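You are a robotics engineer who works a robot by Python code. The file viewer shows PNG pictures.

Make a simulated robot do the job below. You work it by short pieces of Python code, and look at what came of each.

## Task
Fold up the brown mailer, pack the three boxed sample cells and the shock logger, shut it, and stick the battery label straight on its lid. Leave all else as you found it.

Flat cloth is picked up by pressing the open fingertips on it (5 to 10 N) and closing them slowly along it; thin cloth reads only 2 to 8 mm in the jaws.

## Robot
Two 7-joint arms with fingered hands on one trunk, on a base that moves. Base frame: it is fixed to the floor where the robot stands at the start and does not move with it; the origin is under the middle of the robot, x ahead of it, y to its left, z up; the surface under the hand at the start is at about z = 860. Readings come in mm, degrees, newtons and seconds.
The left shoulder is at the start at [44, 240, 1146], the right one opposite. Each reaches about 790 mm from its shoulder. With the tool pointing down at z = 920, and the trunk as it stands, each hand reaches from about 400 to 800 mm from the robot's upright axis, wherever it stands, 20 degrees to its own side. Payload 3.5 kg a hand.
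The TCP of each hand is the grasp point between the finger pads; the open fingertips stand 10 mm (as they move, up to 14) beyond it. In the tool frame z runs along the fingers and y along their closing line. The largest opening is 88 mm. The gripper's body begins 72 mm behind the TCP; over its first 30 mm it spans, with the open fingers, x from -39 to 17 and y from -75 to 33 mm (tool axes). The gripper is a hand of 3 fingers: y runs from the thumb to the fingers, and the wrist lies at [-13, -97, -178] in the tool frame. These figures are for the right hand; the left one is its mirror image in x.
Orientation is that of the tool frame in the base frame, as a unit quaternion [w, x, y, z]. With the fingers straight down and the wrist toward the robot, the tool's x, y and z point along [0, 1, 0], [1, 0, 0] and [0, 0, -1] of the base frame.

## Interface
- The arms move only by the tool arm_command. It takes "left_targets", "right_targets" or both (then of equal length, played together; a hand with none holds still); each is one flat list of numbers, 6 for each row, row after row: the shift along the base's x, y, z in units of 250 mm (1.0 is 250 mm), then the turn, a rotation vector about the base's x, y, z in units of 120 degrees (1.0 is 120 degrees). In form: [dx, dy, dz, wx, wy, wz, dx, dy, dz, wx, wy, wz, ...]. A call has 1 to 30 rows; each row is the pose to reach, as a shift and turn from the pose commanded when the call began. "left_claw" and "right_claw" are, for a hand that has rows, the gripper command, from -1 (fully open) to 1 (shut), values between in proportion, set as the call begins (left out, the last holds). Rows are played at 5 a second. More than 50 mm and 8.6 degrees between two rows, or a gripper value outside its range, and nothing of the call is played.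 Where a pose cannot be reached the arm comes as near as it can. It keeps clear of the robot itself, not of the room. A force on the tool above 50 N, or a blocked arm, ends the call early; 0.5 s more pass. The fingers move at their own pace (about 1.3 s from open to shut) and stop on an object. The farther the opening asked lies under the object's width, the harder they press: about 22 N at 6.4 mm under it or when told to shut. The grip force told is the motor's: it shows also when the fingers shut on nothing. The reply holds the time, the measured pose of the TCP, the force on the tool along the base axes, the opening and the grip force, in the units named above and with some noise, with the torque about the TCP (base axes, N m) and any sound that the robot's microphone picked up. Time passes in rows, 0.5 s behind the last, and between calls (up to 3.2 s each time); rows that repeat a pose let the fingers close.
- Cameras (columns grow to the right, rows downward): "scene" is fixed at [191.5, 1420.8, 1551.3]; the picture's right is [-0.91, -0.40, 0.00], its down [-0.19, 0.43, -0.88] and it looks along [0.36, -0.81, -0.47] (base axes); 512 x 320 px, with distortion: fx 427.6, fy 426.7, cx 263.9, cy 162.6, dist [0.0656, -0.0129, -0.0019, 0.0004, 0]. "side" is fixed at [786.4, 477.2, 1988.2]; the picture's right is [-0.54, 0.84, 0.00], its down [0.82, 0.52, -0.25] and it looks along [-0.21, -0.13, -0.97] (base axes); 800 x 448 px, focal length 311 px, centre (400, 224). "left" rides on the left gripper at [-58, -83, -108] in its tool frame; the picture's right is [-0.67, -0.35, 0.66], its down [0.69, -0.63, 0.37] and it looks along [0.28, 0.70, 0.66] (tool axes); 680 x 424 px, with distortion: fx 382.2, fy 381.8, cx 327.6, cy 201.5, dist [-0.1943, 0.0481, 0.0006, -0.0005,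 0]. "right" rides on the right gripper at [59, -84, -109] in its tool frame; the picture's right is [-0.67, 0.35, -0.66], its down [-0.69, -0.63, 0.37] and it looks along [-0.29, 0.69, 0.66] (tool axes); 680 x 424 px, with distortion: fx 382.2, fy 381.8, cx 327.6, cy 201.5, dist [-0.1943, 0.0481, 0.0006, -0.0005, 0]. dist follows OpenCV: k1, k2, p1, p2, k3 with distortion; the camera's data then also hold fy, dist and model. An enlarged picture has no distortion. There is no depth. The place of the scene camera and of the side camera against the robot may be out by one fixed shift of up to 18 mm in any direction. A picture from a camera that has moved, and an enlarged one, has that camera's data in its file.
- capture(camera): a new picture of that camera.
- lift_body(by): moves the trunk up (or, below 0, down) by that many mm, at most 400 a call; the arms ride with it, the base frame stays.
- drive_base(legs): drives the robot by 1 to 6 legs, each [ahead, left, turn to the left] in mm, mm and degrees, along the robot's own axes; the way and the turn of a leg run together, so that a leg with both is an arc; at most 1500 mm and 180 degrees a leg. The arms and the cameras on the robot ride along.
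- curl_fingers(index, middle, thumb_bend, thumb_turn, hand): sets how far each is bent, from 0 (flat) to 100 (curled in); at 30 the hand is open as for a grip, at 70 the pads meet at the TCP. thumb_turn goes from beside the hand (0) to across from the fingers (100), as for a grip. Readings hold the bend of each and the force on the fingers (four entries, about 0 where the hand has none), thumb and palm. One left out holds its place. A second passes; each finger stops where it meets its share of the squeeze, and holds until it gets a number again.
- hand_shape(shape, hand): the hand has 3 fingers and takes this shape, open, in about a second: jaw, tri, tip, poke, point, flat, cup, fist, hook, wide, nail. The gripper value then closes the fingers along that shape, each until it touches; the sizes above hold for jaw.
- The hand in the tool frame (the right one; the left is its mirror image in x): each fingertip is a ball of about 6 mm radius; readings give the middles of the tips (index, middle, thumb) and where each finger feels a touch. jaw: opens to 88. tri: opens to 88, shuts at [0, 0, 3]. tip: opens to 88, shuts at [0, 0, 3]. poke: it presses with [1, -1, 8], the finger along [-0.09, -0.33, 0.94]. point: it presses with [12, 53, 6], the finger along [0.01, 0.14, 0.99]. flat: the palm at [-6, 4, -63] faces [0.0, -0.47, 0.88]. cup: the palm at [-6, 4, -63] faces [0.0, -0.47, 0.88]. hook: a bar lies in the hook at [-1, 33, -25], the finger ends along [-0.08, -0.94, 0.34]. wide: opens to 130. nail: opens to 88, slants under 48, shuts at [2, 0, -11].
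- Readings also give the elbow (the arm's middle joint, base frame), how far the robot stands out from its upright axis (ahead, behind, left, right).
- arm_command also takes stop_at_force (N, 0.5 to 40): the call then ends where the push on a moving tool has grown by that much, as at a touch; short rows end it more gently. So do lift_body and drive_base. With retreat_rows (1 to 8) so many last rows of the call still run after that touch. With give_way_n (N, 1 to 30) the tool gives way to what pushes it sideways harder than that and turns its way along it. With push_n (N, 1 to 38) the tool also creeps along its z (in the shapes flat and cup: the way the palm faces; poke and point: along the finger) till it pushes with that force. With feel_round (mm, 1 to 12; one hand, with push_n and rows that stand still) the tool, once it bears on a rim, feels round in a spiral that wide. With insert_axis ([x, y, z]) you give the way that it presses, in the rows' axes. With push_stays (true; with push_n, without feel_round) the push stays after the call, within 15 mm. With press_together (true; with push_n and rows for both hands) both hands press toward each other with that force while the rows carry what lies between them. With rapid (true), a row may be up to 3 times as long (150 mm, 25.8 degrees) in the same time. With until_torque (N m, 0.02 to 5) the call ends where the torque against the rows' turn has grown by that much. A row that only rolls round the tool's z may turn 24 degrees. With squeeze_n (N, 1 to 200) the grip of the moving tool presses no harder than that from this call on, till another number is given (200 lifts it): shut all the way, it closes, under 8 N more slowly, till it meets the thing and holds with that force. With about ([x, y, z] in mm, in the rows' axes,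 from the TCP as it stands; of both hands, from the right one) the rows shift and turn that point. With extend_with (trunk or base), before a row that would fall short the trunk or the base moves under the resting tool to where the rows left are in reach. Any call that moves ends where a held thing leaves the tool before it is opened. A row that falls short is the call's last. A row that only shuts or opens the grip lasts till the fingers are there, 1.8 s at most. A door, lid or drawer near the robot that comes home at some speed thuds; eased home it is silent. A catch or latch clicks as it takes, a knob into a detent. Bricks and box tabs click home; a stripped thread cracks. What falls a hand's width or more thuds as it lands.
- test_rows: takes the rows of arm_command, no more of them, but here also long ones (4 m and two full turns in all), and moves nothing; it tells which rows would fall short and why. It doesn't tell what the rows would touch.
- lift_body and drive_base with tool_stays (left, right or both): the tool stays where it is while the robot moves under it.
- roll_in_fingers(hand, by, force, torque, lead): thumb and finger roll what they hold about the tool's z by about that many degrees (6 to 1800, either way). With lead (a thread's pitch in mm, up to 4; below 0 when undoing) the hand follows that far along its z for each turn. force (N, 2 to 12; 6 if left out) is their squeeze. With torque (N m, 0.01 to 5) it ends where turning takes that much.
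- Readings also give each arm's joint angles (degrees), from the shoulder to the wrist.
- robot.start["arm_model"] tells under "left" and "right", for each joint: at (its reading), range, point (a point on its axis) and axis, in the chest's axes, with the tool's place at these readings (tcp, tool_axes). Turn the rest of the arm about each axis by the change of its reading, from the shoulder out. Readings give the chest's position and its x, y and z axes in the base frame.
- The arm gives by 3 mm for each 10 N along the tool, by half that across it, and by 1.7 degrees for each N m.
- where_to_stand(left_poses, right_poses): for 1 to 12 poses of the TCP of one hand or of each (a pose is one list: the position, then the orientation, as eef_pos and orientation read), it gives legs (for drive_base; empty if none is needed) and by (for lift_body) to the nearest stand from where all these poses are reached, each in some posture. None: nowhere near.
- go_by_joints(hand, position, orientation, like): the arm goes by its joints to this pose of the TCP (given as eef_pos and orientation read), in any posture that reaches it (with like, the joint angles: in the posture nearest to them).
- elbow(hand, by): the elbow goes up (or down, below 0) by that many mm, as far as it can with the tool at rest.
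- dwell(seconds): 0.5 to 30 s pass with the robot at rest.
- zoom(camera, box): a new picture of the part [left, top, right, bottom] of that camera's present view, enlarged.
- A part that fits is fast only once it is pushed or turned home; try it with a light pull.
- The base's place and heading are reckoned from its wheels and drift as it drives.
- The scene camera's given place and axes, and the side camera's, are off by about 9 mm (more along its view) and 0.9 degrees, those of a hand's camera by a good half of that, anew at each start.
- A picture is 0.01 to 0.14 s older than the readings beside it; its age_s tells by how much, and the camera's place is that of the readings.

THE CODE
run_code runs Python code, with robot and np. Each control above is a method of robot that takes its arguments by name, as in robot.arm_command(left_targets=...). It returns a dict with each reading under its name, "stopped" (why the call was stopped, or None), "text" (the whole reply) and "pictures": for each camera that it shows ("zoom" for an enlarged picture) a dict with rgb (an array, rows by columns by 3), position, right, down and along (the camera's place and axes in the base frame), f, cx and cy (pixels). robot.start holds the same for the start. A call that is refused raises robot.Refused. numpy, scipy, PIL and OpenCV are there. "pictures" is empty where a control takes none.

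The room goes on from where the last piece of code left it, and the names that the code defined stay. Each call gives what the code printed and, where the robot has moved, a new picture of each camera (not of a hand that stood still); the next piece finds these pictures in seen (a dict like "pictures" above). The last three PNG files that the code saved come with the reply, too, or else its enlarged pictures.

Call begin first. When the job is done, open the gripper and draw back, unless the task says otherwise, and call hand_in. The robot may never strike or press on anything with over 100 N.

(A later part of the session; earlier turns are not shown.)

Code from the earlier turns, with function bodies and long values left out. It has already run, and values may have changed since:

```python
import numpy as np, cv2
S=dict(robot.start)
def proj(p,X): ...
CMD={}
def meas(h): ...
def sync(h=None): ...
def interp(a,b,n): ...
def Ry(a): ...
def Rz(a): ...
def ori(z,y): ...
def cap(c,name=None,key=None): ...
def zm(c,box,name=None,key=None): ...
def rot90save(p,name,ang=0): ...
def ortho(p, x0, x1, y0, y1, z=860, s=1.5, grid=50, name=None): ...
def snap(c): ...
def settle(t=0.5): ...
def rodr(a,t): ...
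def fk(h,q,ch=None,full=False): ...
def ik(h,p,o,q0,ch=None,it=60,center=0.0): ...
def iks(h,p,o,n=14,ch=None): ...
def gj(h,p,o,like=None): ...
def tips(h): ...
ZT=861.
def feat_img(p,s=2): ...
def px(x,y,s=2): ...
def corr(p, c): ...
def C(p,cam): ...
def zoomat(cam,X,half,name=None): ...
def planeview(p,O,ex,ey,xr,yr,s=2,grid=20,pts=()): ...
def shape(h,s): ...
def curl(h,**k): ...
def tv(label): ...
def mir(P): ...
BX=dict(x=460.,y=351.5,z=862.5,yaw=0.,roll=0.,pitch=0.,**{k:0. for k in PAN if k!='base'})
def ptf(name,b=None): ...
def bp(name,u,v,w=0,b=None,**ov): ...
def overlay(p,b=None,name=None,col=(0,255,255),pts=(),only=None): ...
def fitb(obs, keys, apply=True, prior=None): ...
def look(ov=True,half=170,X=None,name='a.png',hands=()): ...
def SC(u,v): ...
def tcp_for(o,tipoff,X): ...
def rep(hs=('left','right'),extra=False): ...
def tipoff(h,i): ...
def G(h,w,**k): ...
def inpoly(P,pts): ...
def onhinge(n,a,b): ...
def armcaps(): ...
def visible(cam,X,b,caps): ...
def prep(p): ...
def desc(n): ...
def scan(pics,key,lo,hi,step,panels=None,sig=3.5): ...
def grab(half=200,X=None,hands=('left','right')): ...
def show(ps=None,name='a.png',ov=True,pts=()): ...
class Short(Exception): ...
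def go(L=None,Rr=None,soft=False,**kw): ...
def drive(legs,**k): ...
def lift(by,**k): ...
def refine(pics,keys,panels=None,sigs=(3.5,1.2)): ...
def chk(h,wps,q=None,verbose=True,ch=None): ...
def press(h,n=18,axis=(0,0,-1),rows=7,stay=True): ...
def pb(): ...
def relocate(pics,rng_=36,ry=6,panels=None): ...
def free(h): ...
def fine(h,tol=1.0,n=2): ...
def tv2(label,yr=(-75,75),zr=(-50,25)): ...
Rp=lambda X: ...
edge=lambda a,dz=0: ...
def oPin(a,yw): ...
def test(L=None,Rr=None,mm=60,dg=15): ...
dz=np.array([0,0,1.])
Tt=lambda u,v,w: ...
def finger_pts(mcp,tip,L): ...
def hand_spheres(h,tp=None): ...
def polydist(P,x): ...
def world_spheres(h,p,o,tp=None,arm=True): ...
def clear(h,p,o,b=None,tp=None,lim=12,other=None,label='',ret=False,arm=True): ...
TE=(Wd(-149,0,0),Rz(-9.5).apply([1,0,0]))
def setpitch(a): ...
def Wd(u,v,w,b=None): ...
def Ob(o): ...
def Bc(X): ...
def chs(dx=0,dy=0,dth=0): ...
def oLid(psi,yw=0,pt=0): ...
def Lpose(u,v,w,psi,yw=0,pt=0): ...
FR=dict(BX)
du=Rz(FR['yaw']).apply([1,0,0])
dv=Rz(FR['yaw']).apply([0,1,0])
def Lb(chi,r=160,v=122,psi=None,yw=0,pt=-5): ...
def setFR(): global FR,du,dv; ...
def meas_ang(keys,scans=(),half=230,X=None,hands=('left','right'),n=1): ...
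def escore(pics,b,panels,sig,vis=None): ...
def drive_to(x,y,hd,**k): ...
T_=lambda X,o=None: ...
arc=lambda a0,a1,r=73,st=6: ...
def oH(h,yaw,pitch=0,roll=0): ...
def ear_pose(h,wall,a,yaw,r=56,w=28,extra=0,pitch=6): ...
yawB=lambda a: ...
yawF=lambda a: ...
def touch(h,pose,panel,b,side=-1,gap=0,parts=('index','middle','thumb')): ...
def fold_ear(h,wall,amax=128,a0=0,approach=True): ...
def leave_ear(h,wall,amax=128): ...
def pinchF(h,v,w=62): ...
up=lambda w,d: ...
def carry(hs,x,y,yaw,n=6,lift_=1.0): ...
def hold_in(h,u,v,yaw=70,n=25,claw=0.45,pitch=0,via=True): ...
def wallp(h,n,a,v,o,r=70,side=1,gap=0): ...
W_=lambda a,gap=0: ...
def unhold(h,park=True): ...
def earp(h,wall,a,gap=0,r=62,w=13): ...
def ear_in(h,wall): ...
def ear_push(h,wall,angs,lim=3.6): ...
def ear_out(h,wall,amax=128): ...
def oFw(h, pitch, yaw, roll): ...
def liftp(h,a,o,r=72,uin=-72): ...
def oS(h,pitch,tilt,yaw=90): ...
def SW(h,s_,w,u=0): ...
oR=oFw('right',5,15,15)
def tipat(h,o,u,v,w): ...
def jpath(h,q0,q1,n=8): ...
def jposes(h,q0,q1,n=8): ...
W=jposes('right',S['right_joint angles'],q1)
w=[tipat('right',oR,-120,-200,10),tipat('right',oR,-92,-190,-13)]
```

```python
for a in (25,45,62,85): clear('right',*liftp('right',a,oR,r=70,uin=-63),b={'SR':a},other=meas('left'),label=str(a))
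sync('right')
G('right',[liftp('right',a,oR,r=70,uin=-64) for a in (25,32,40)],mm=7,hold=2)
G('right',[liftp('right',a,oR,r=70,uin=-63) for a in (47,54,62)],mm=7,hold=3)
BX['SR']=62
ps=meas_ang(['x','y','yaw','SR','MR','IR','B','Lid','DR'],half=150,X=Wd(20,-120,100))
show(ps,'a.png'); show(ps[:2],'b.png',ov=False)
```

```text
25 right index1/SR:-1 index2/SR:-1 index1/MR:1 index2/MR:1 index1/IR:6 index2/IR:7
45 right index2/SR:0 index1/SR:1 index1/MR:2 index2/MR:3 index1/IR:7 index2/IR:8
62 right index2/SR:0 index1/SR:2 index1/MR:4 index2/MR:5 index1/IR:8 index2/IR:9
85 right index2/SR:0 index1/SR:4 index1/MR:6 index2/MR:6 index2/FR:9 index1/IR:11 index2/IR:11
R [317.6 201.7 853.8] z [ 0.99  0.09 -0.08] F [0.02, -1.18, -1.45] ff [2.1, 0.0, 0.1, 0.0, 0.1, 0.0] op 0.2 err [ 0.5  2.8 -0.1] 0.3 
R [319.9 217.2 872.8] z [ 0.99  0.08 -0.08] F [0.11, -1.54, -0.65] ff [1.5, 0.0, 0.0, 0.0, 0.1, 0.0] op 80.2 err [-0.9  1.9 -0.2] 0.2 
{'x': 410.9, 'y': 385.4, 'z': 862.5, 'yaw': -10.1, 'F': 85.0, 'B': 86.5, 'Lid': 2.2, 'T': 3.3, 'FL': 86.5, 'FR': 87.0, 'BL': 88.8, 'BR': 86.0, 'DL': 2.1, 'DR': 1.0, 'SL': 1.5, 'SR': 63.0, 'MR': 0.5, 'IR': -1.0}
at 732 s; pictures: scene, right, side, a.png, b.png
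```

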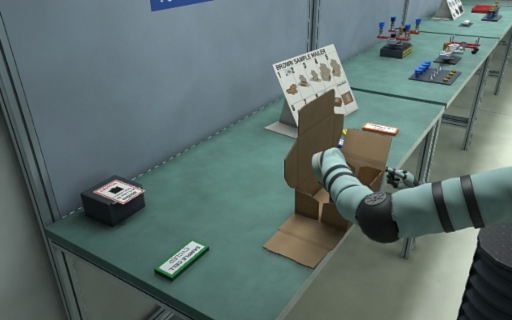

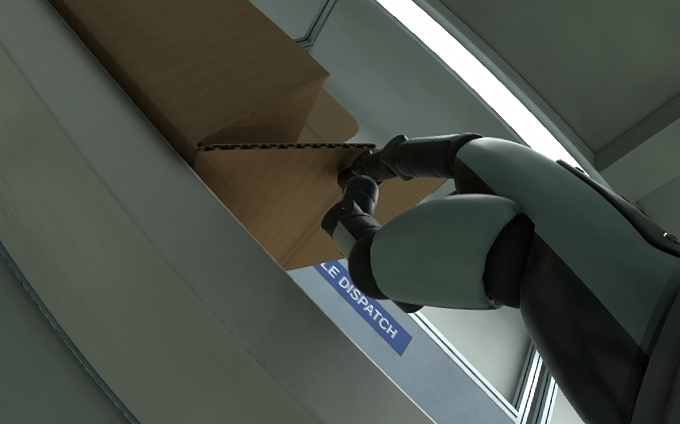

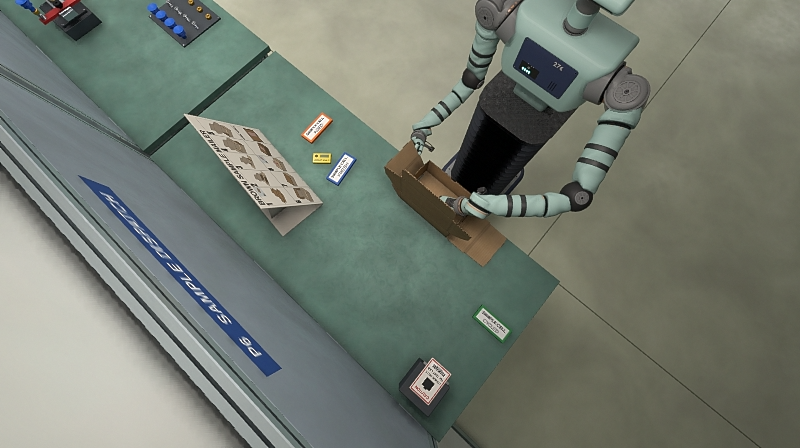

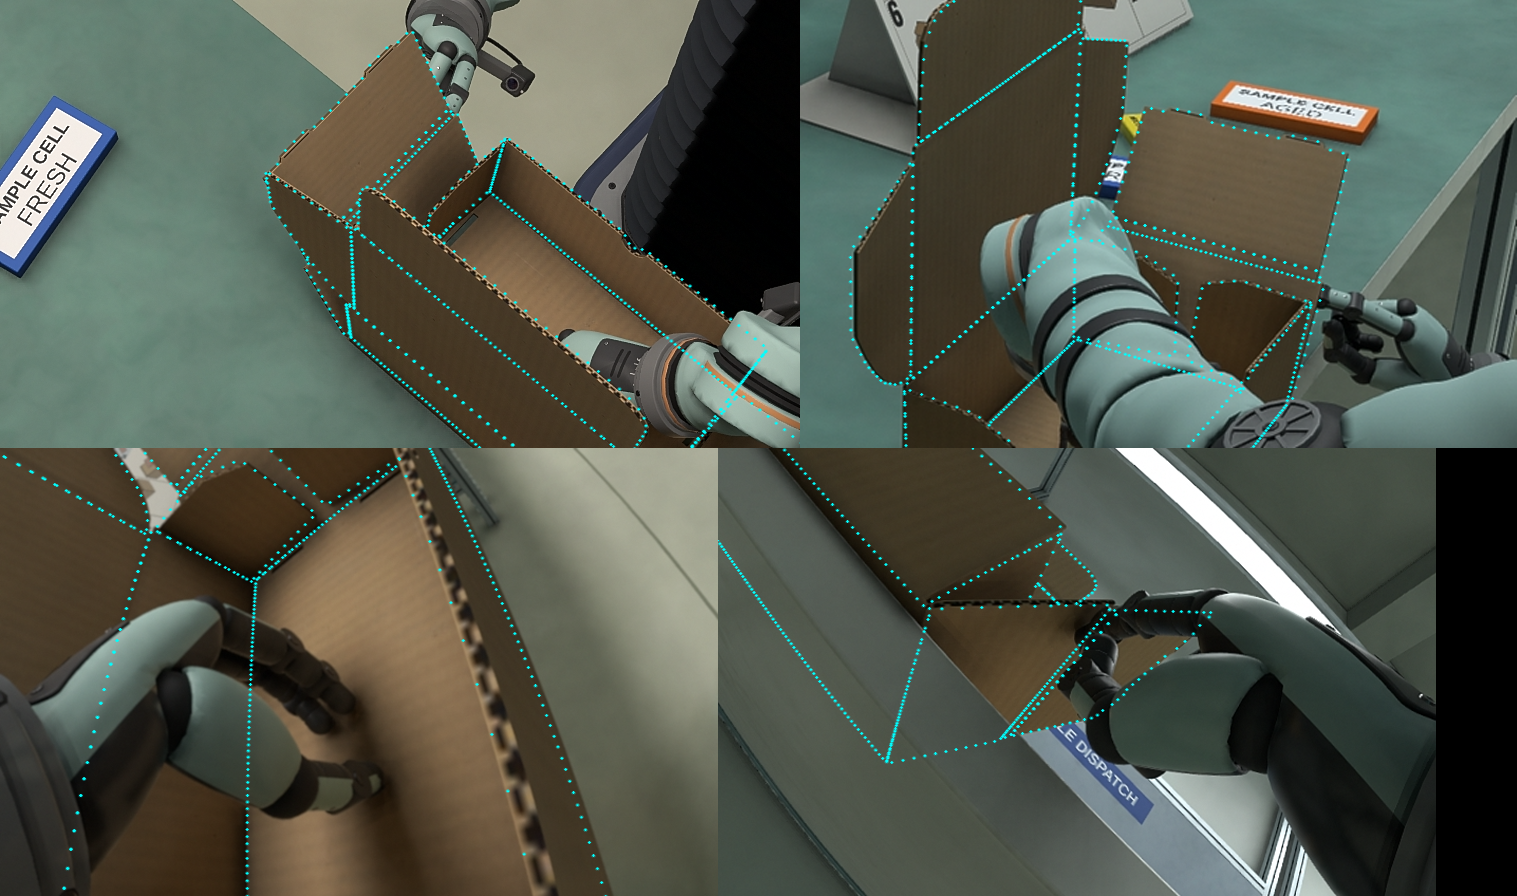

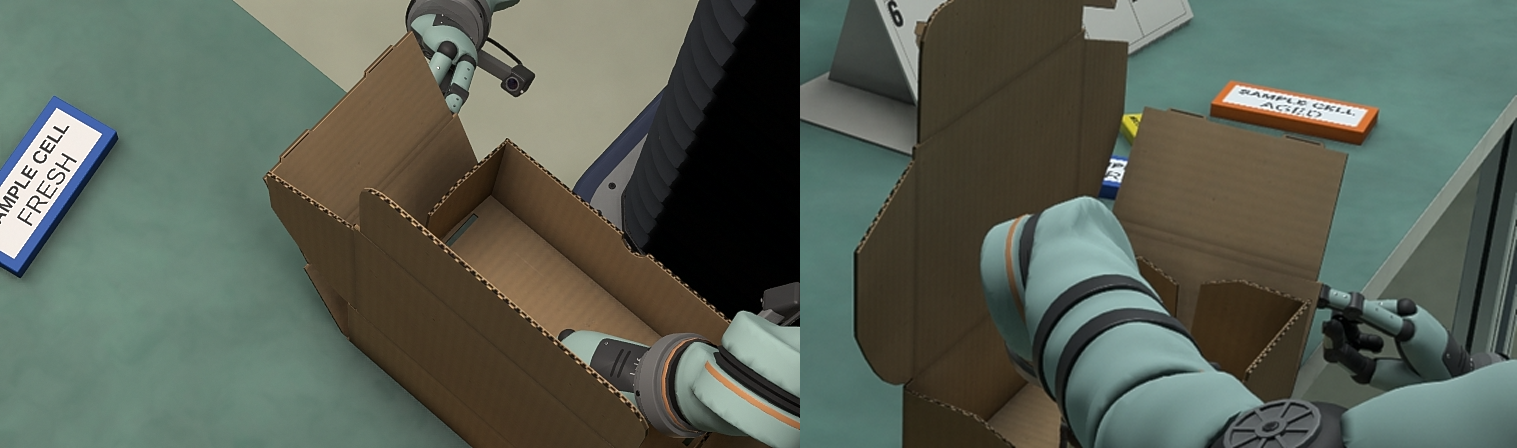

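```python
BX.update(x=412.5,y=385.7,yaw=-10.25,B=88,Lid=0.7); setFR(); sync('right')
G('right',[liftp('right',a,oR,r=68,uin=-64) for a in (68,74)],mm=5,hold=3)
G('right',[liftp('right',a,oR,r=68,uin=-64) for a in (79,83)],mm=4,hold=3)
G('right',[liftp('right',a,oR,r=68,uin=-64) for a in (86,88)],mm=3,hold=3)
print(Bc(tips('right')[0]))
BX['SR']=87
ps=meas_ang(['SR','MR','IR','B','Lid','DR','F'],half=150,X=Wd(20,-120,100))
show(ps,'a.png'); show(ps[:2],'b.png',ov=False)
```

```text
R [322.9 231.  877.6] z [ 0.99  0.08 -0.08] F [0.22, -1.73, -1.12] ff [1.5, 0.0, 0.1, 0.0, 0.0, 0.0] op 80.2 err [0.5 0.7 0.2] 0.3 
R [325.4 239.5 882.2] z [ 0.99  0.08 -0.08] F [-0.03, -1.25, -0.12] ff [1.3, 0.0, 0.1, 0.0, 0.0, 0.1] op 80.2 err [ 1.2 -0.8  1.4] 0.2 
R [325.4 244.1 883. ] z [ 0.99  0.09 -0.08] F [0.0, -1.04, -0.6] ff [1.3, 0.0, 0.0, 0.1, 0.0, 0.0] op 80.2 err [ 1.6 -0.2  0.7] 0.3 
[ -62.6 -130.3   67.5]
{'x': 412.5, 'y': 385.7, 'z': 862.5, 'yaw': -10.2, 'F': 86.6, 'B': 88.0, 'Lid': 0.7, 'T': 3.3, 'FL': 86.5, 'FR': 87.0, 'BL': 88.8, 'BR': 86.0, 'DL': 2.1, 'DR': 0.5, 'SL': 1.5, 'SR': 87.0, 'MR': -0.6, 'IR': -1.0}
at 737 s; pictures: scene, right, side, a.png, b.png
```

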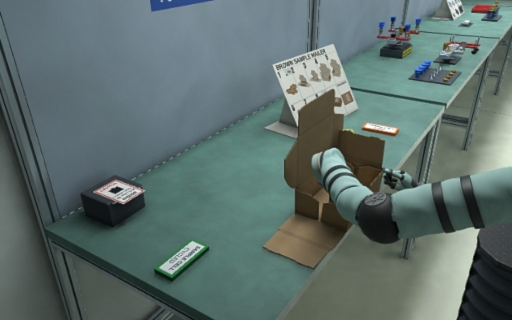

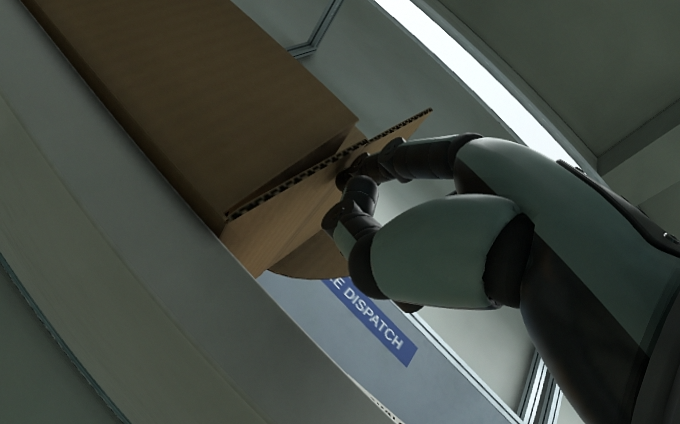

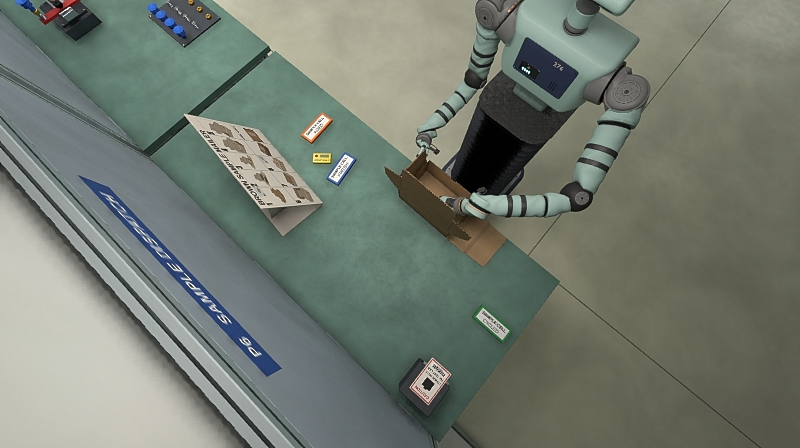

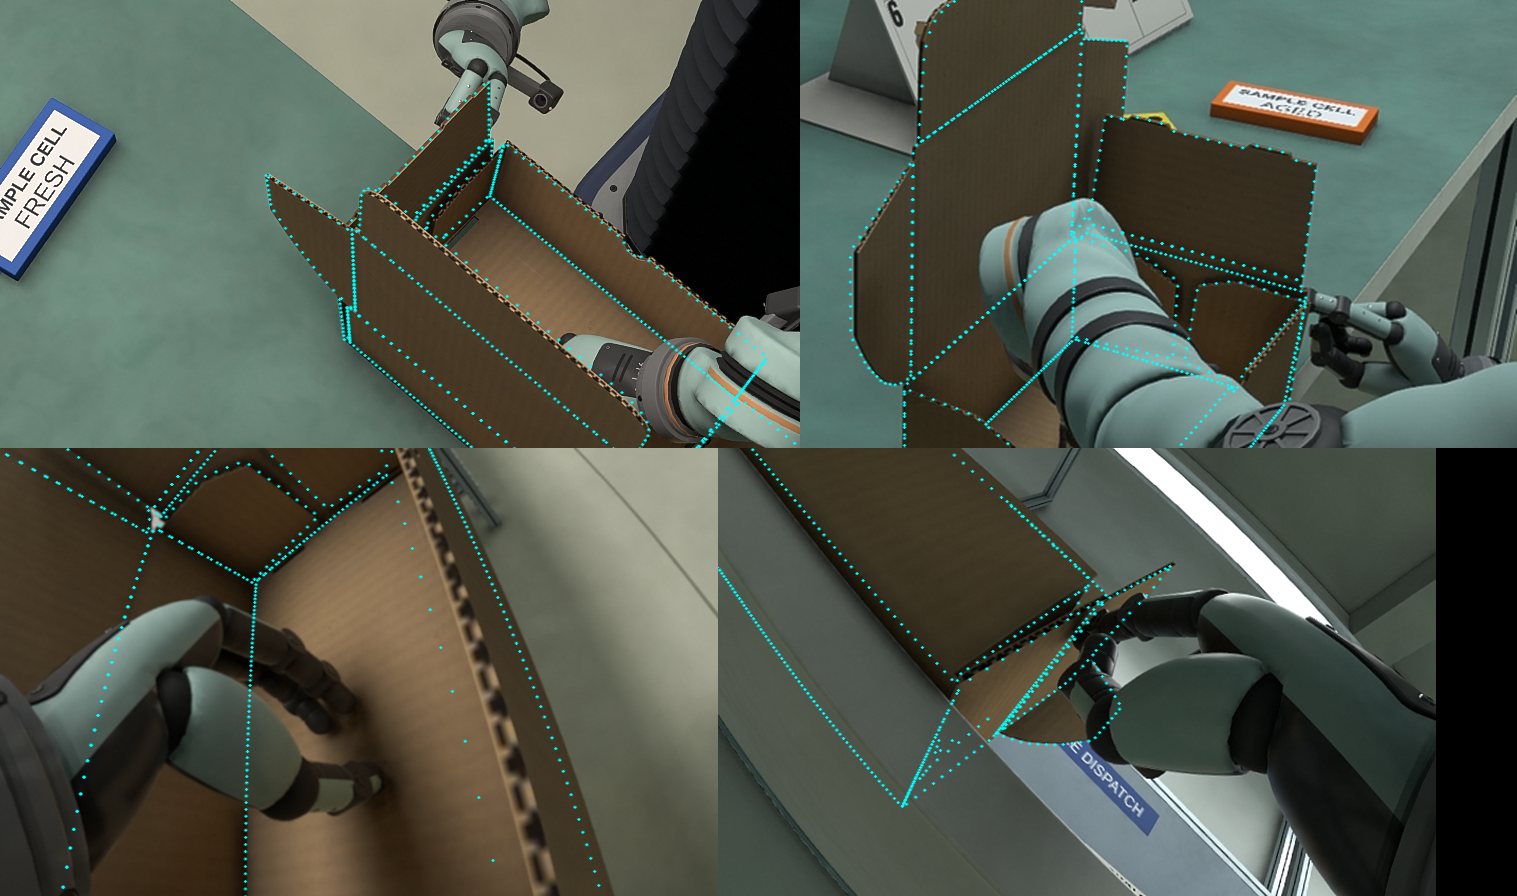

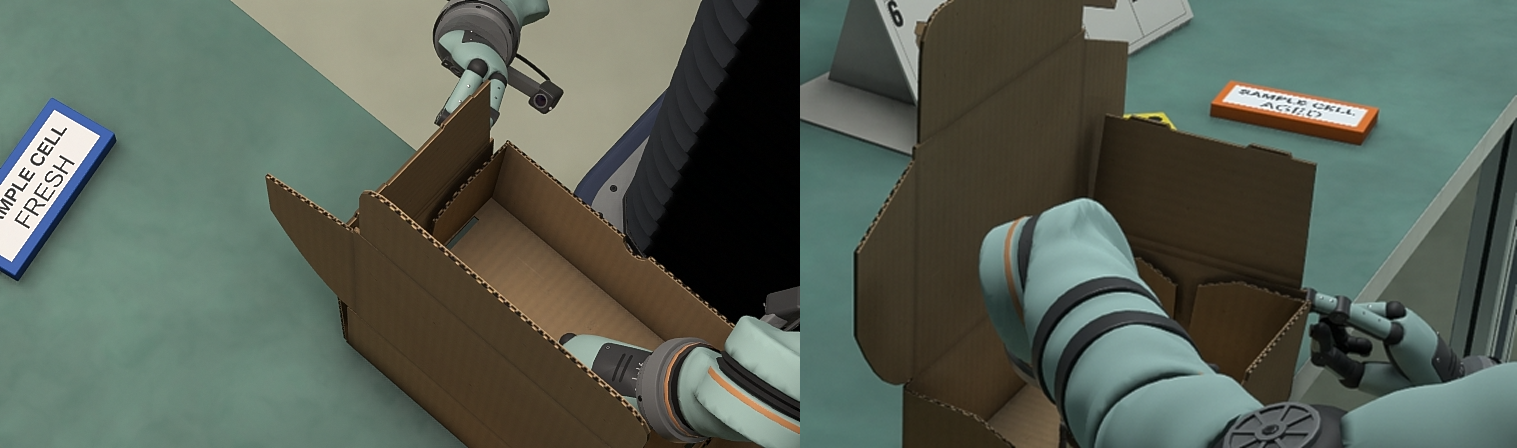

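```python
sync('right')
G('right',[liftp('right',a,oR,r=68,uin=-64) for a in (75,60,48,38)],mm=10,hold=1,quiet=True)
G('right',[tipat('right',oR,-110,-200,40),tipat('right',oFw('right',20,25,20),-130,-260,110)],mm=25)
shape('right','jaw'); sync('right')
BX['SR']=52
ps=meas_ang(['SR','MR','IR','B','Lid','F'],scans=[('SR',40,75)],half=150,X=Wd(20,-120,100))
show(ps,'a.png'); print(S['right_fingertips'],S['right_joint angles'])
```

```text
R [231.  122.  930.4] z [ 0.91  0.24 -0.34] F [-0.4, -0.1, 1.2] ff [0.1, 0.0, 0.0, 0.0, 0.0, 0.0] op 80.2 err [0.7 1.2 0.8] 0.2 
{'x': 412.5, 'y': 385.7, 'z': 862.5, 'yaw': -10.2, 'F': 86.5, 'B': 88.0, 'Lid': 0.3, 'T': 3.3, 'FL': 86.5, 'FR': 87.0, 'BL': 88.8, 'BR': 86.0, 'DL': 2.1, 'DR': 0.5, 'SL': 1.5, 'SR': 55.0, 'MR': 0.4, 'IR': 0.1}
[[5.1, 49.8, 2.2], [-9.0, 46.1, 3.9], [1.9, -42.2, 3.9]] [-12.6, 16.8, 16.4, 102.1, 146.1, -62.5, -103.4]
at 743 s; pictures: scene, right, side, a.png
```

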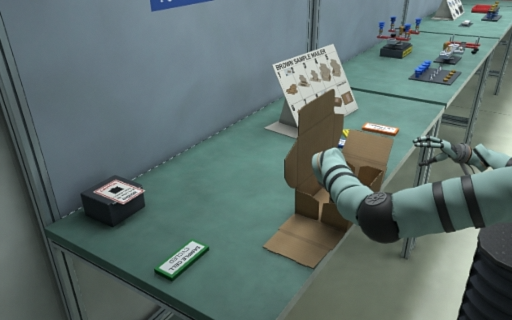

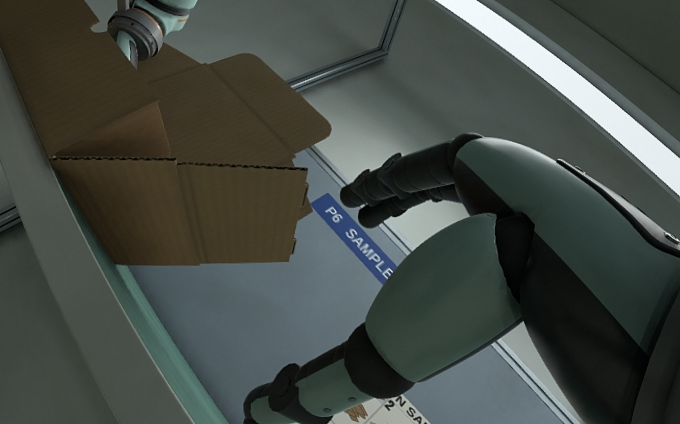

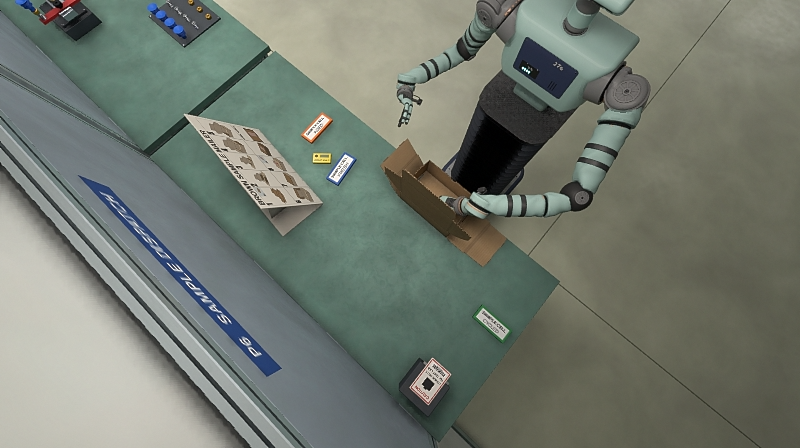

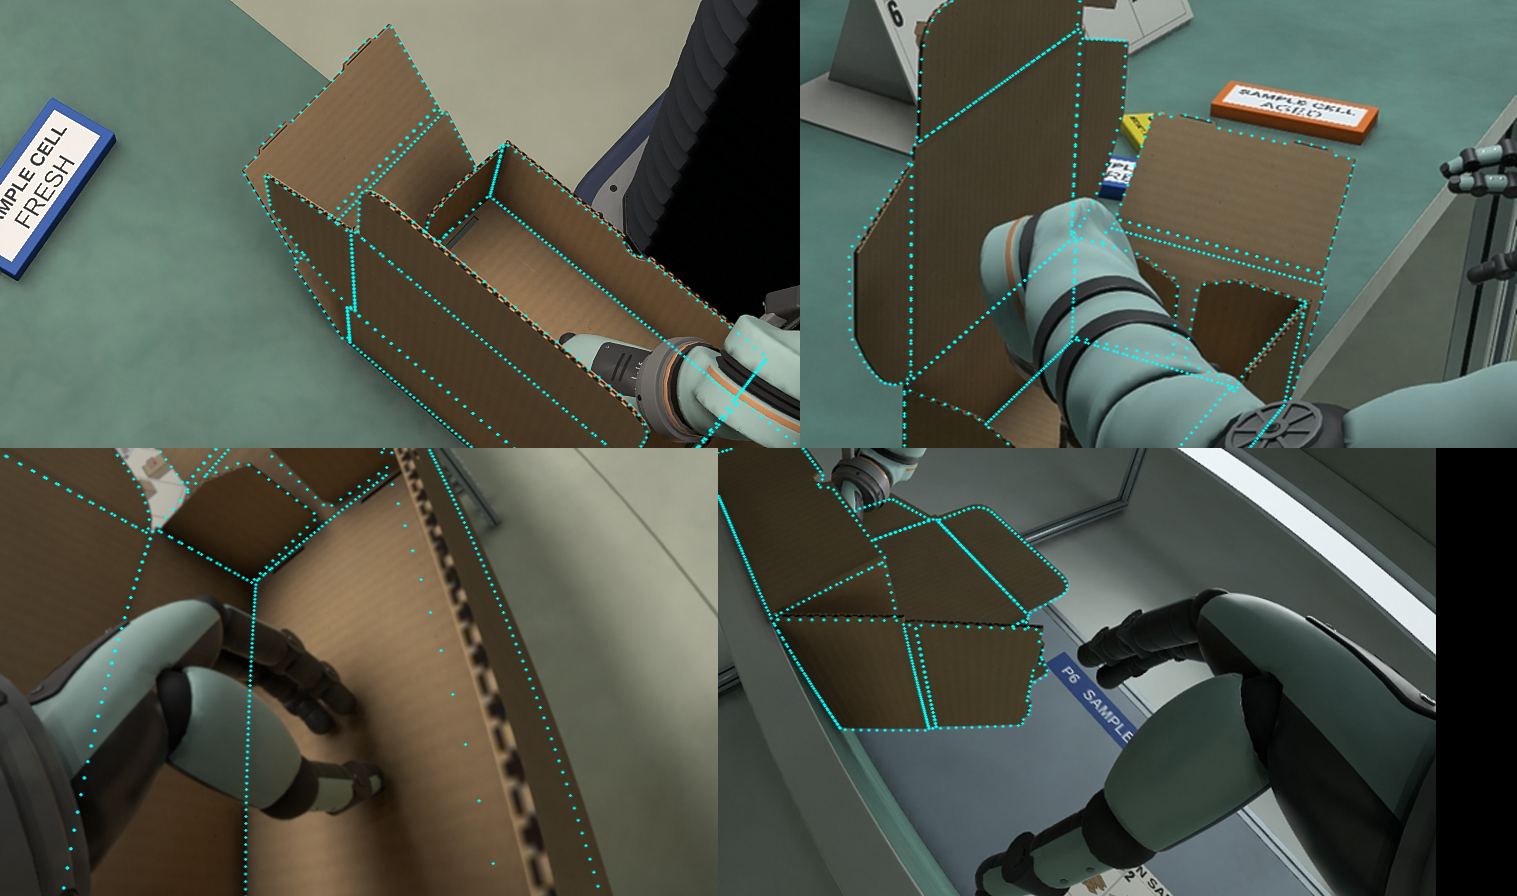

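```python
def jawtips(h,op):
    s=1 if h=='right' else -1; y=op/2+6; z=3.5 if op<75 else 2.5
    return np.array([[5*s,y,z],[-9*s,y,z],[0,-y,z]])
def clawof(op): return float(np.clip(1-op/44,-1,1))
def rollb(h,a,phi,m=None):
    k=h[0].upper(); m=(min(phi,90) if m is None else m)
    return {'S'+k:a,'M'+k:m,'I'+k:phi-m}
def rollp(h,a,phi,tilt=25,rf=45,rt=37,u=0,pmax=52,op=None,gap=0,m=None):
    s=1 if h=='left' else -1; k=h[0].upper(); b=rollb(h,a,phi,m)
    Fi=bp('I'+k,u,s*(206.5+rf),-7.5-gap,**b); Th=bp('S'+k,u,s*(118.5+rt),-7.5,**b)
    d=Fi-Th; ds=-s*d@dv; pit=np.degrees(np.arctan2(d[2],ds)); dist=np.hypot(d[2],ds)
    if pit>pmax or dist>99: pit=pmax; o_=88
    else: o_=dist-12
    if op is not None: o_=op
    o=oS(h,pit,tilt); tp=jawtips(h,o_)
    return (Fi-o.apply([0,tp[0,1],tp[0,2]]),o),o_,pit,b,tp
for a,phi in [(55,0),(70,0),(90,0),(90,30),(90,60),(90,75),(90,90),(90,110),(90,130),(90,150),(90,165),(90,180)]:
    P,op,pit,b,tp=rollp('right',a,phi)
    clear('right',*P,b=b,tp=tp,other=meas('left'),lim=9,label='%d %d op %.0f pit %.0f %s'%(a,phi,op,pit,Bc(P[0])))
P0=rollp('right',55,0,gap=12)[0]
pre=[(P0[0]-du*130+dz*25-dv*25,oS('right',50,50)),(P0[0]-du*60+dz*5-dv*15,oS('right',52,35)),P0]
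for x in pre: clear('right',*x,tp=jawtips('right',88),lim=15)
path=[rollp('right',a,phi)[0] for a,phi in [(55,0),(90,0),(90,40),(90,75),(90,110),(90,150),(90,180)]]
print(chk('right',pre+path)); test(Rr=pre+path)
```

```text
55 0 op 88 pit 52 [  -1.1 -233.5   65.1] right middle1/IR:-2 middle2/IR:-1 index2/IR:-1 index1/IR:3 middle0/IR:7
70 0 op 88 pit 52 [  -1.1 -203.6   82.9] right index2/IR:-1 middle2/IR:2 middle1/IR:3 index1/IR:5
90 0 op 88 pit 52 [  -1.1 -158.6   93.5] right index2/IR:-2 middle2/IR:3 index1/IR:8 middle1/IR:9
90 30 op 88 pit 52 [  -1.1 -131.6   90.3] right index2/IR:-2 middle2/IR:3
90 60 op 88 pit 52 [  -1.1 -109.8   74. ] right index2/IR:-2 middle2/IR:3
90 75 op 73 pit 49 [  -1.5 -100.5   69.9] right index2/IR:-2 thumb2/BR:0 thumb2/SR:0 thumb2/FR:2 middle2/IR:3
90 90 op 67 pit 41 [ -1.5 -98.3  63.6] right index2/IR:-2 thumb2/BR:0 thumb2/SR:0 thumb2/FR:2 middle2/IR:3
90 110 op 57 pit 31 [ -1.5 -98.   56. ] right index2/IR:-2 thumb2/BR:0 thumb2/SR:0 thumb2/FR:2 middle2/IR:2
90 130 op 46 pit 21 [  -1.5 -100.2   48.9] right index2/IR:-1 thumb2/BR:0 thumb2/SR:0 thumb2/FR:2 middle2/IR:2
90 150 op 32 pit 11 [  -1.5 -104.9   43. ] right index2/IR:-1 thumb2/BR:0 thumb2/SR:0 middle2/IR:1 thumb2/FR:2
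90 165 op 21 pit 4 [  -1.5 -109.5   39.9] right index2/IR:-1 thumb2/BR:0 thumb2/SR:0 middle2/IR:0 thumb2/FR:2 thumb0/SR:8 thumb0/MR:8
90 180 op 10 pit -3 [  -1.5 -114.9   38.2] right thumb2/BR:0 thumb2/SR:0 middle2/IR:0 index2/IR:0 thumb2/FR:2 thumb0/SR:6 thumb0/MR:6 index2/FR:7 middle2/SR:7
 right clear
 right clear
 right middle1/IR:11 middle2/IR:12 index2/IR:12 thumb2/table:14
chk right ok (23, 1, [12.0, 25.0, 14.0, 81.0, 141.0, -89.0, -81.0]) end [ 38.  29. -25.  91.  82. -82. -41.] elbow [  50.   96. 1009.]
True
16 rows: every row is in reach
at 745 s; pictures: scene, side
```

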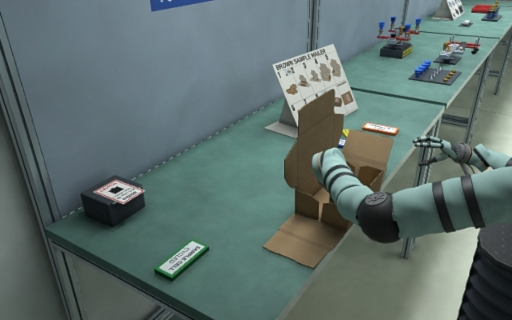

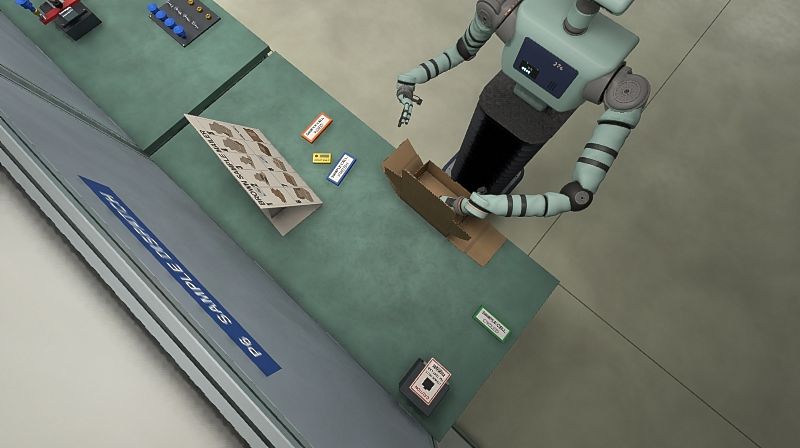

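```python
sync('right')
G('right',pre[:2],mm=25,rc=-1,quiet=True); sync('right'); G('right',pre[2:],mm=15,hold=2); fine('right',tol=1.5,n=1)
G('right',[rollp('right',a,0)[0] for a in (55,64,73,82,90)],mm=10,hold=3)
G('right',[rollp('right',90,f)[0] for f in (10,20,30)],mm=8,hold=3)
G('right',[rollp('right',90,f)[0] for f in (40,50,60)],mm=8,hold=3)
print(Bc(tips('right')))
BX.update(SR=90,MR=40,IR=20)
ps=meas_ang(['SR','MR','IR','B','F'],half=130,X=Wd(0,-100,80))
show(ps,'a.png'); show(ps[:2],'b.png',ov=False)
```

```text
R [366.2 144.8 924.5] z [ 0.54  0.62 -0.56] F [0.2, 0.01, -0.25] ff [0.0, 0.0, 0.0, 0.0, 0.0, 0.1] op 79.4 err [-2.  -1.6  2.2] 0.4 
R [369.  148.6 921.6] z [ 0.54  0.62 -0.56] F [-0.07, -0.41, -0.5] ff [0.0, 0.1, 0.1, 0.0, 0.0, 0.1] op 79.4 err [ 0.8  2.2 -0.7] 0.4 
R [384.1 231.5 957.1] z [ 0.54  0.62 -0.56] F [-0.05, -0.52, -0.12] ff [0.4, 0.1, 0.0, 0.0, 0.0, 0.0] op 80.7 err [ 0.9  1.6 -0.4] 0.4 
R [389.2 257.6 954.8] z [ 0.54  0.63 -0.56] F [-0.74, -2.33, 0.28] ff [2.1, 0.1, 0.0, 0.0, 0.0, 0.0] op 81.0 err [1.2 1.2 0.5] 0.0 
R [393.4 281.4 937.9] z [ 0.54  0.63 -0.56] F [-0.07, -2.42, 1.2] ff [2.2, 0.0, 0.1, 0.0, 0.1, 0.0] op 81.9 err [ 1.5  3.5 -0.1] 0.1 
[[  -4.   -72.8  111.8]
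 [   9.   -75.8  113.5]
 [  -0.5 -135.7   33.9]]
{'x': 412.5, 'y': 385.7, 'z': 862.5, 'yaw': -10.2, 'F': 86.6, 'B': 88.0, 'Lid': 0.3, 'T': 3.3, 'FL': 86.5, 'FR': 87.0, 'BL': 88.8, 'BR': 86.0, 'DL': 2.1, 'DR': 0.5, 'SL': 1.5, 'SR': 90.0, 'MR': 41.5, 'IR': 20.0}
at 761 s; pictures: scene, right, side, a.png, b.png
```

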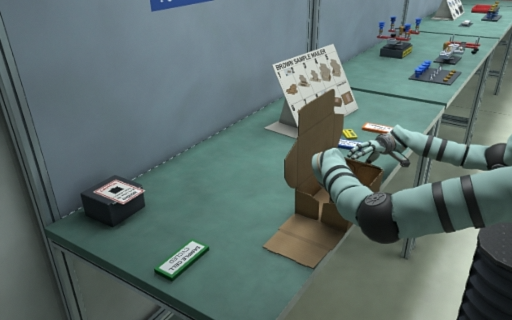

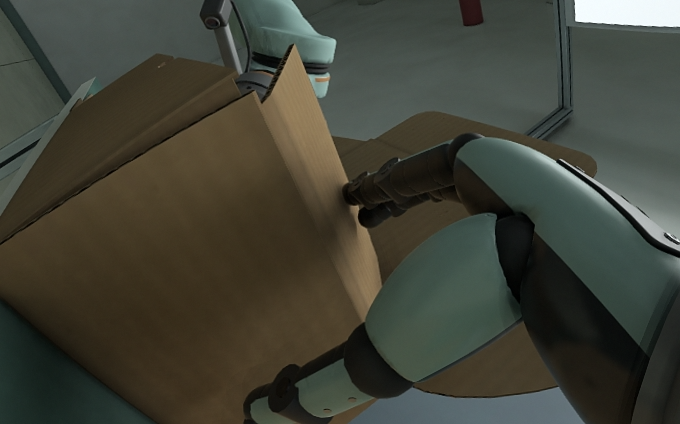

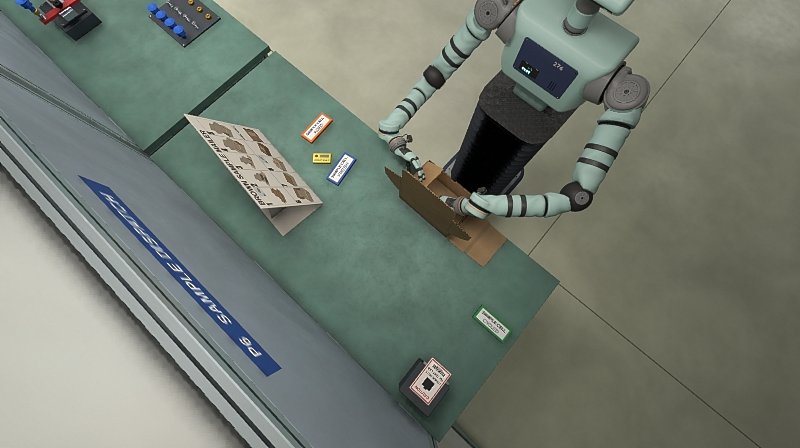

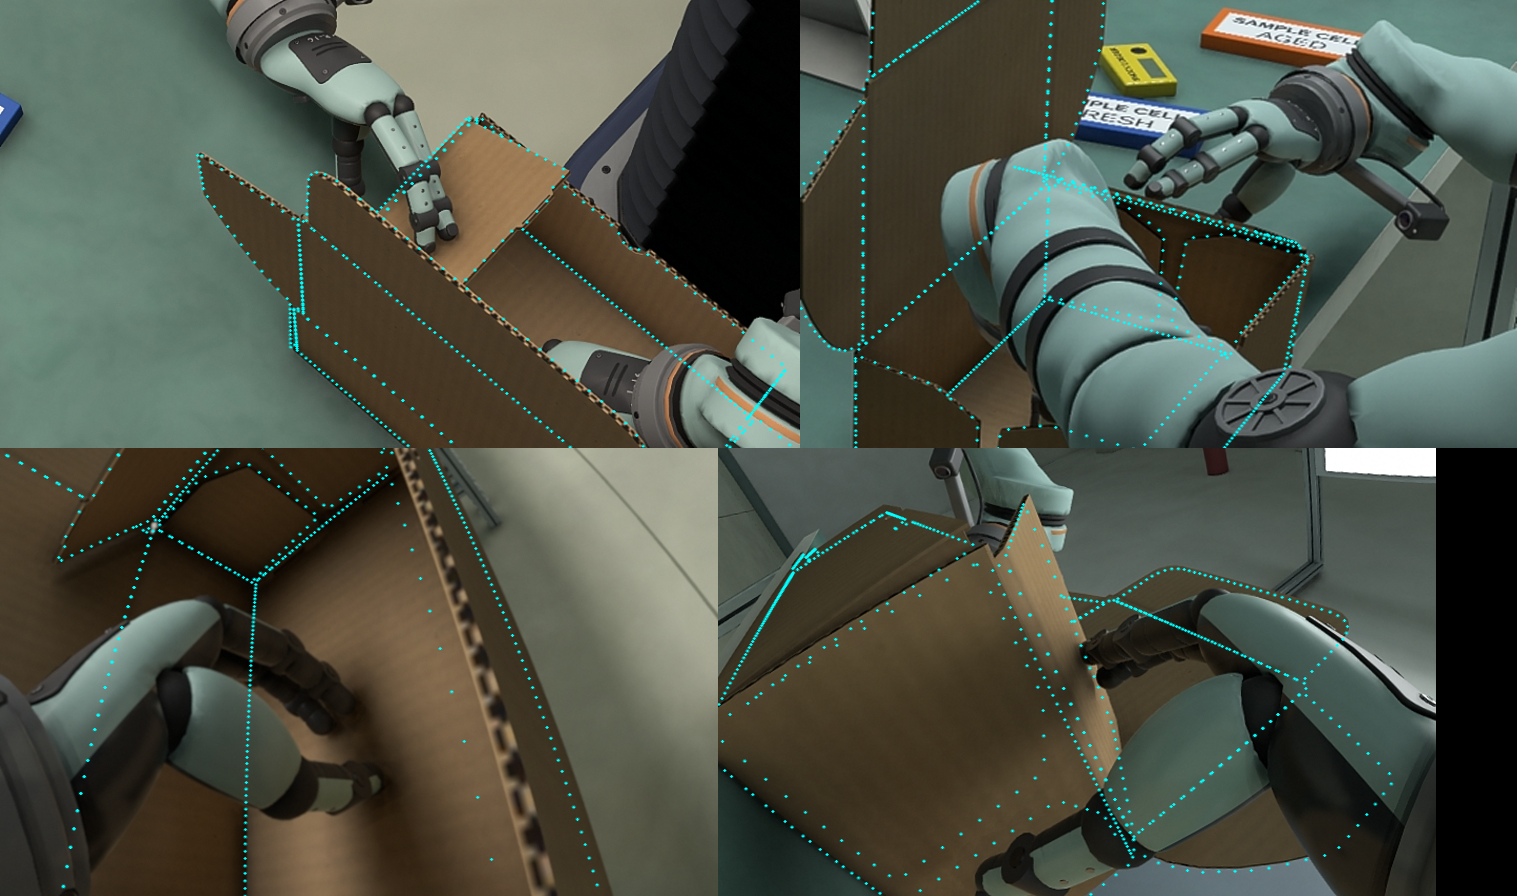

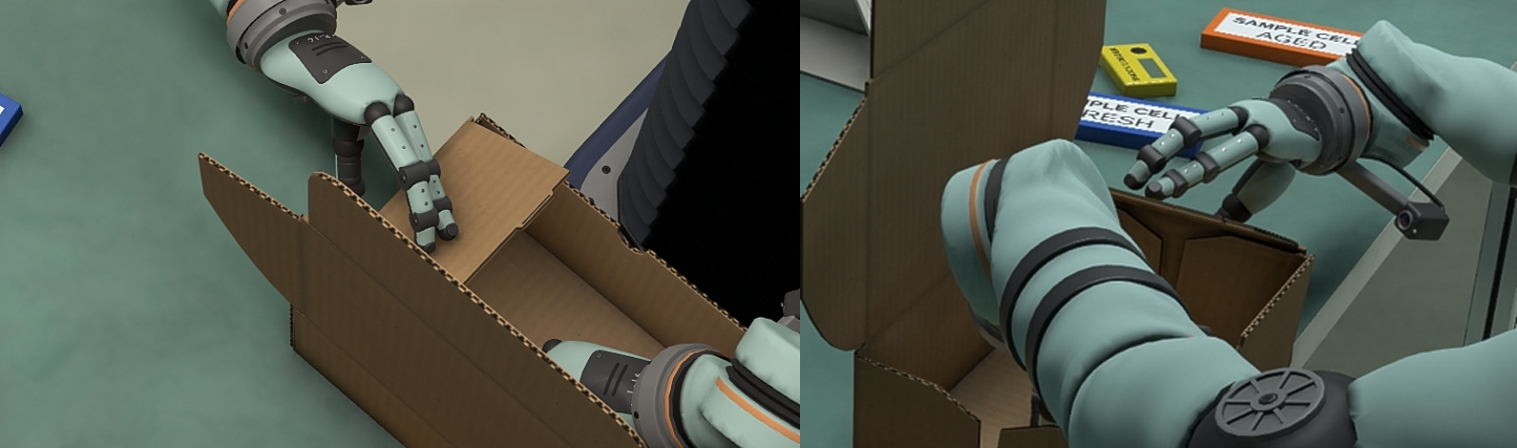

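```python
def rollstep(h,phi,tg=2,rows=2,hold=2,**k):
    P,op,pit,b,tp=rollp(h,90,phi,**k)
    op2=min(88,op+tg); P=rollp(h,90,phi,op=op2,**k)[0]
    cur=CMD[h]; r=G(h,interp(cur,P,rows),hold=hold,quiet=True,**{h[0]+'c':clawof(op2)})
    T=Bc(tips(h)); print(phi,'op',round(op2),S[h+'_opening'],'F',np.round(Rz(-FR['yaw']).apply(r[h+'_mean force']),1),'ff',S[h+'_finger forces'],'tips',T[0],T[2],S['stopped'] or '')
    return r
for f in (72,84,96,108,120,132):
    r=rollstep('right',f)
    if np.linalg.norm(r['right_mean force'])>7: break
BX.update(SR=89,MR=75,IR=f-75)
ps=meas_ang(['SR','MR','IR','B','F'],half=130,X=Wd(0,-100,60))
show(ps,'a.png'); show(ps[:2],'b.png',ov=False)
```

```text
72 op 77 78.0 F [-0.9 -1.5  1.6] ff [2.5, 0.1, 0.0, 0.0, 2.5, 0.0] tips [ -3.9 -66.7  99.4] [   0.8 -121.3   37.2] 
84 op 72 76.0 F [ 0.6 -1.7  1.6] ff [2.0, 0.1, 0.0, 0.0, 1.7, 0.0] tips [ -5.2 -65.3  89.5] [  -0.8 -122.6   37.6] 
96 op 66 75.0 F [-1.  -1.6  2.2] ff [1.6, 0.1, 0.1, 0.1, 0.9, 0.1] tips [ -1.8 -60.5  81.8] [   1.8 -122.7   36.7] 
108 op 60 70.4 F [ 0.2 -0.1  1.5] ff [1.7, 0.0, 0.0, 0.0, 0.2, 0.0] tips [ -2.4 -59.3  74. ] [   2.1 -123.3   35.8] 
Traceback (most recent call last):
  File "code91", line 8, in <module>
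    r=rollstep('right',f)
  File "code91", line 4, in rollstep
    cur=CMD[h]; r=G(h,interp(cur,P,rows),hold=hold,quiet=True,**{h[0]+'c':clawof(op2)})
                  ~^^^^^^^^^^^^^^^^^^^^^^^^^^^^^^^^^^^^^^^^^^^^^^^^^^^^^^^^^^^^^^^^^^^^
  File "code16", line 35, in G
    def G(h,w,**k): return go(**{('L' if h=='left' else 'Rr'):w},**k)
                           ~~^^^^^^^^^^^^^^^^^^^^^^^^^^^^^^^^^^^^^^^^
  File "code20", line 6, in go
    if not soft and (r['short'] or (r['stopped'] and 'stop_at_force' not in kw)): raise Short(str(r['stopped']))
                                                                                  ^^^^^^^^^^^^^^^^^^^^^^^^^^^^^^
Short: stopped in row 4 (right hand): the held thing left the tool; the commanded pose is now the measured one
at 769 s; pictures: scene, right, side
```

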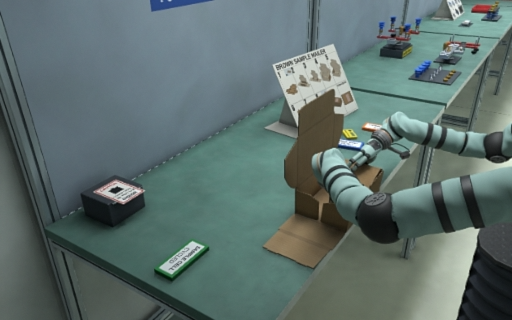

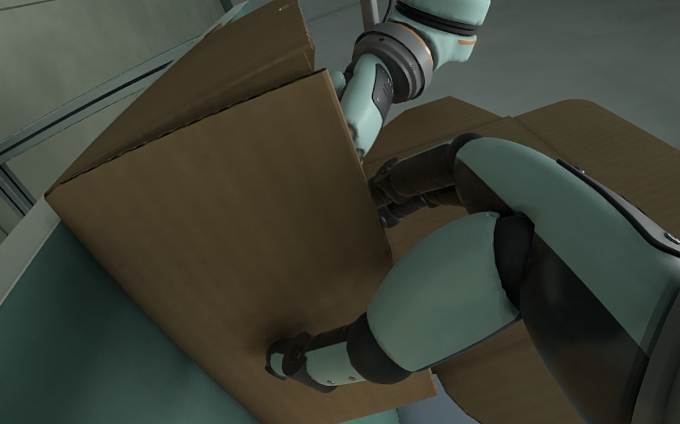

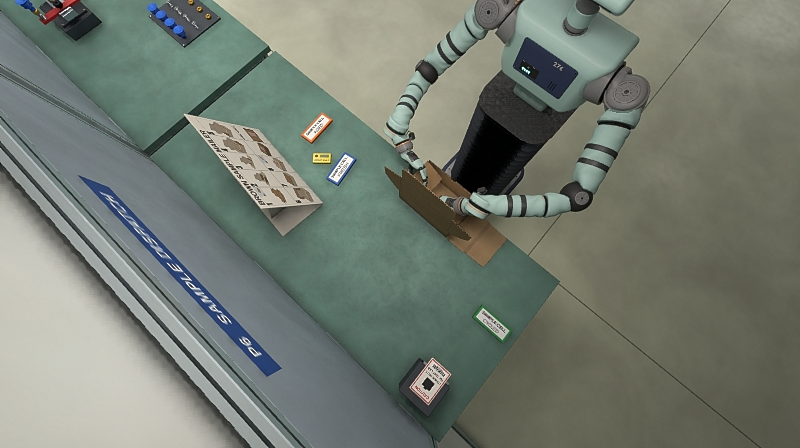

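```python
settle(1.0); rep(extra=True); print(Bc(tips('right')))
BX.update(SR=89,MR=75,IR=40)
ps=meas_ang(['SR','MR','IR','B','F'],half=130,X=Wd(0,-100,60))
show(ps,'a.png'); show(ps[:2],'b.png',ov=False)
```

```text
L [416.9 424.  873.1] z [ 0.  0. -1.] F [-0.59, 0.23, 23.68] ff [6.8, 0.6, 0.1, 0.0, 17.3, 0.0] op 25.9 err [1.8 0.6 1.4] 0.1 
   g 0.0 bend [59.0, 59.0, 58.0, 100.0] tips [[415.3, 405.1, 869.7], [430.0, 407.7, 869.9], [414.2, 442.4, 871.2]] J [61.4, 32.3, -62.2, 74.0, 96.7, -57.4, -11.3] touch [[-7.7, 18.8, 10.3], None, [-3.2, -22.4, 10.4]]
R [396.2 288.2 914.4] z [ 0.49  0.33 -0.81] F [1.22, 0.43, 1.45] ff [1.9, 0.0, 0.0, 0.0, 2.2, 0.1] op 50.4 err [-1.2 -1.  -1. ] 0.0 
   g 1.9 bend [44.0, 46.0, 49.0, 100.0] tips [[399.1, 321.7, 926.2], [410.4, 314.6, 929.9], [393.2, 264.1, 898.7]] J [30.2, 27.3, -16.2, 85.0, 105.6, -67.1, -63.9] touch [[6.2, 36.2, 7.2], None, None]
[[  -1.8  -65.3   62.2]
 [  10.6  -70.3   65.9]
 [   2.7 -123.1   34.7]]
{'x': 412.5, 'y': 385.7, 'z': 862.5, 'yaw': -10.2, 'F': 87.0, 'B': 88.0, 'Lid': 0.3, 'T': 3.3, 'FL': 86.5, 'FR': 87.0, 'BL': 88.8, 'BR': 86.0, 'DL': 2.1, 'DR': 0.5, 'SL': 1.5, 'SR': 89.5, 'MR': 77.5, 'IR': 39.6}
at 770 s; pictures: scene, right, side, a.png, b.png
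```

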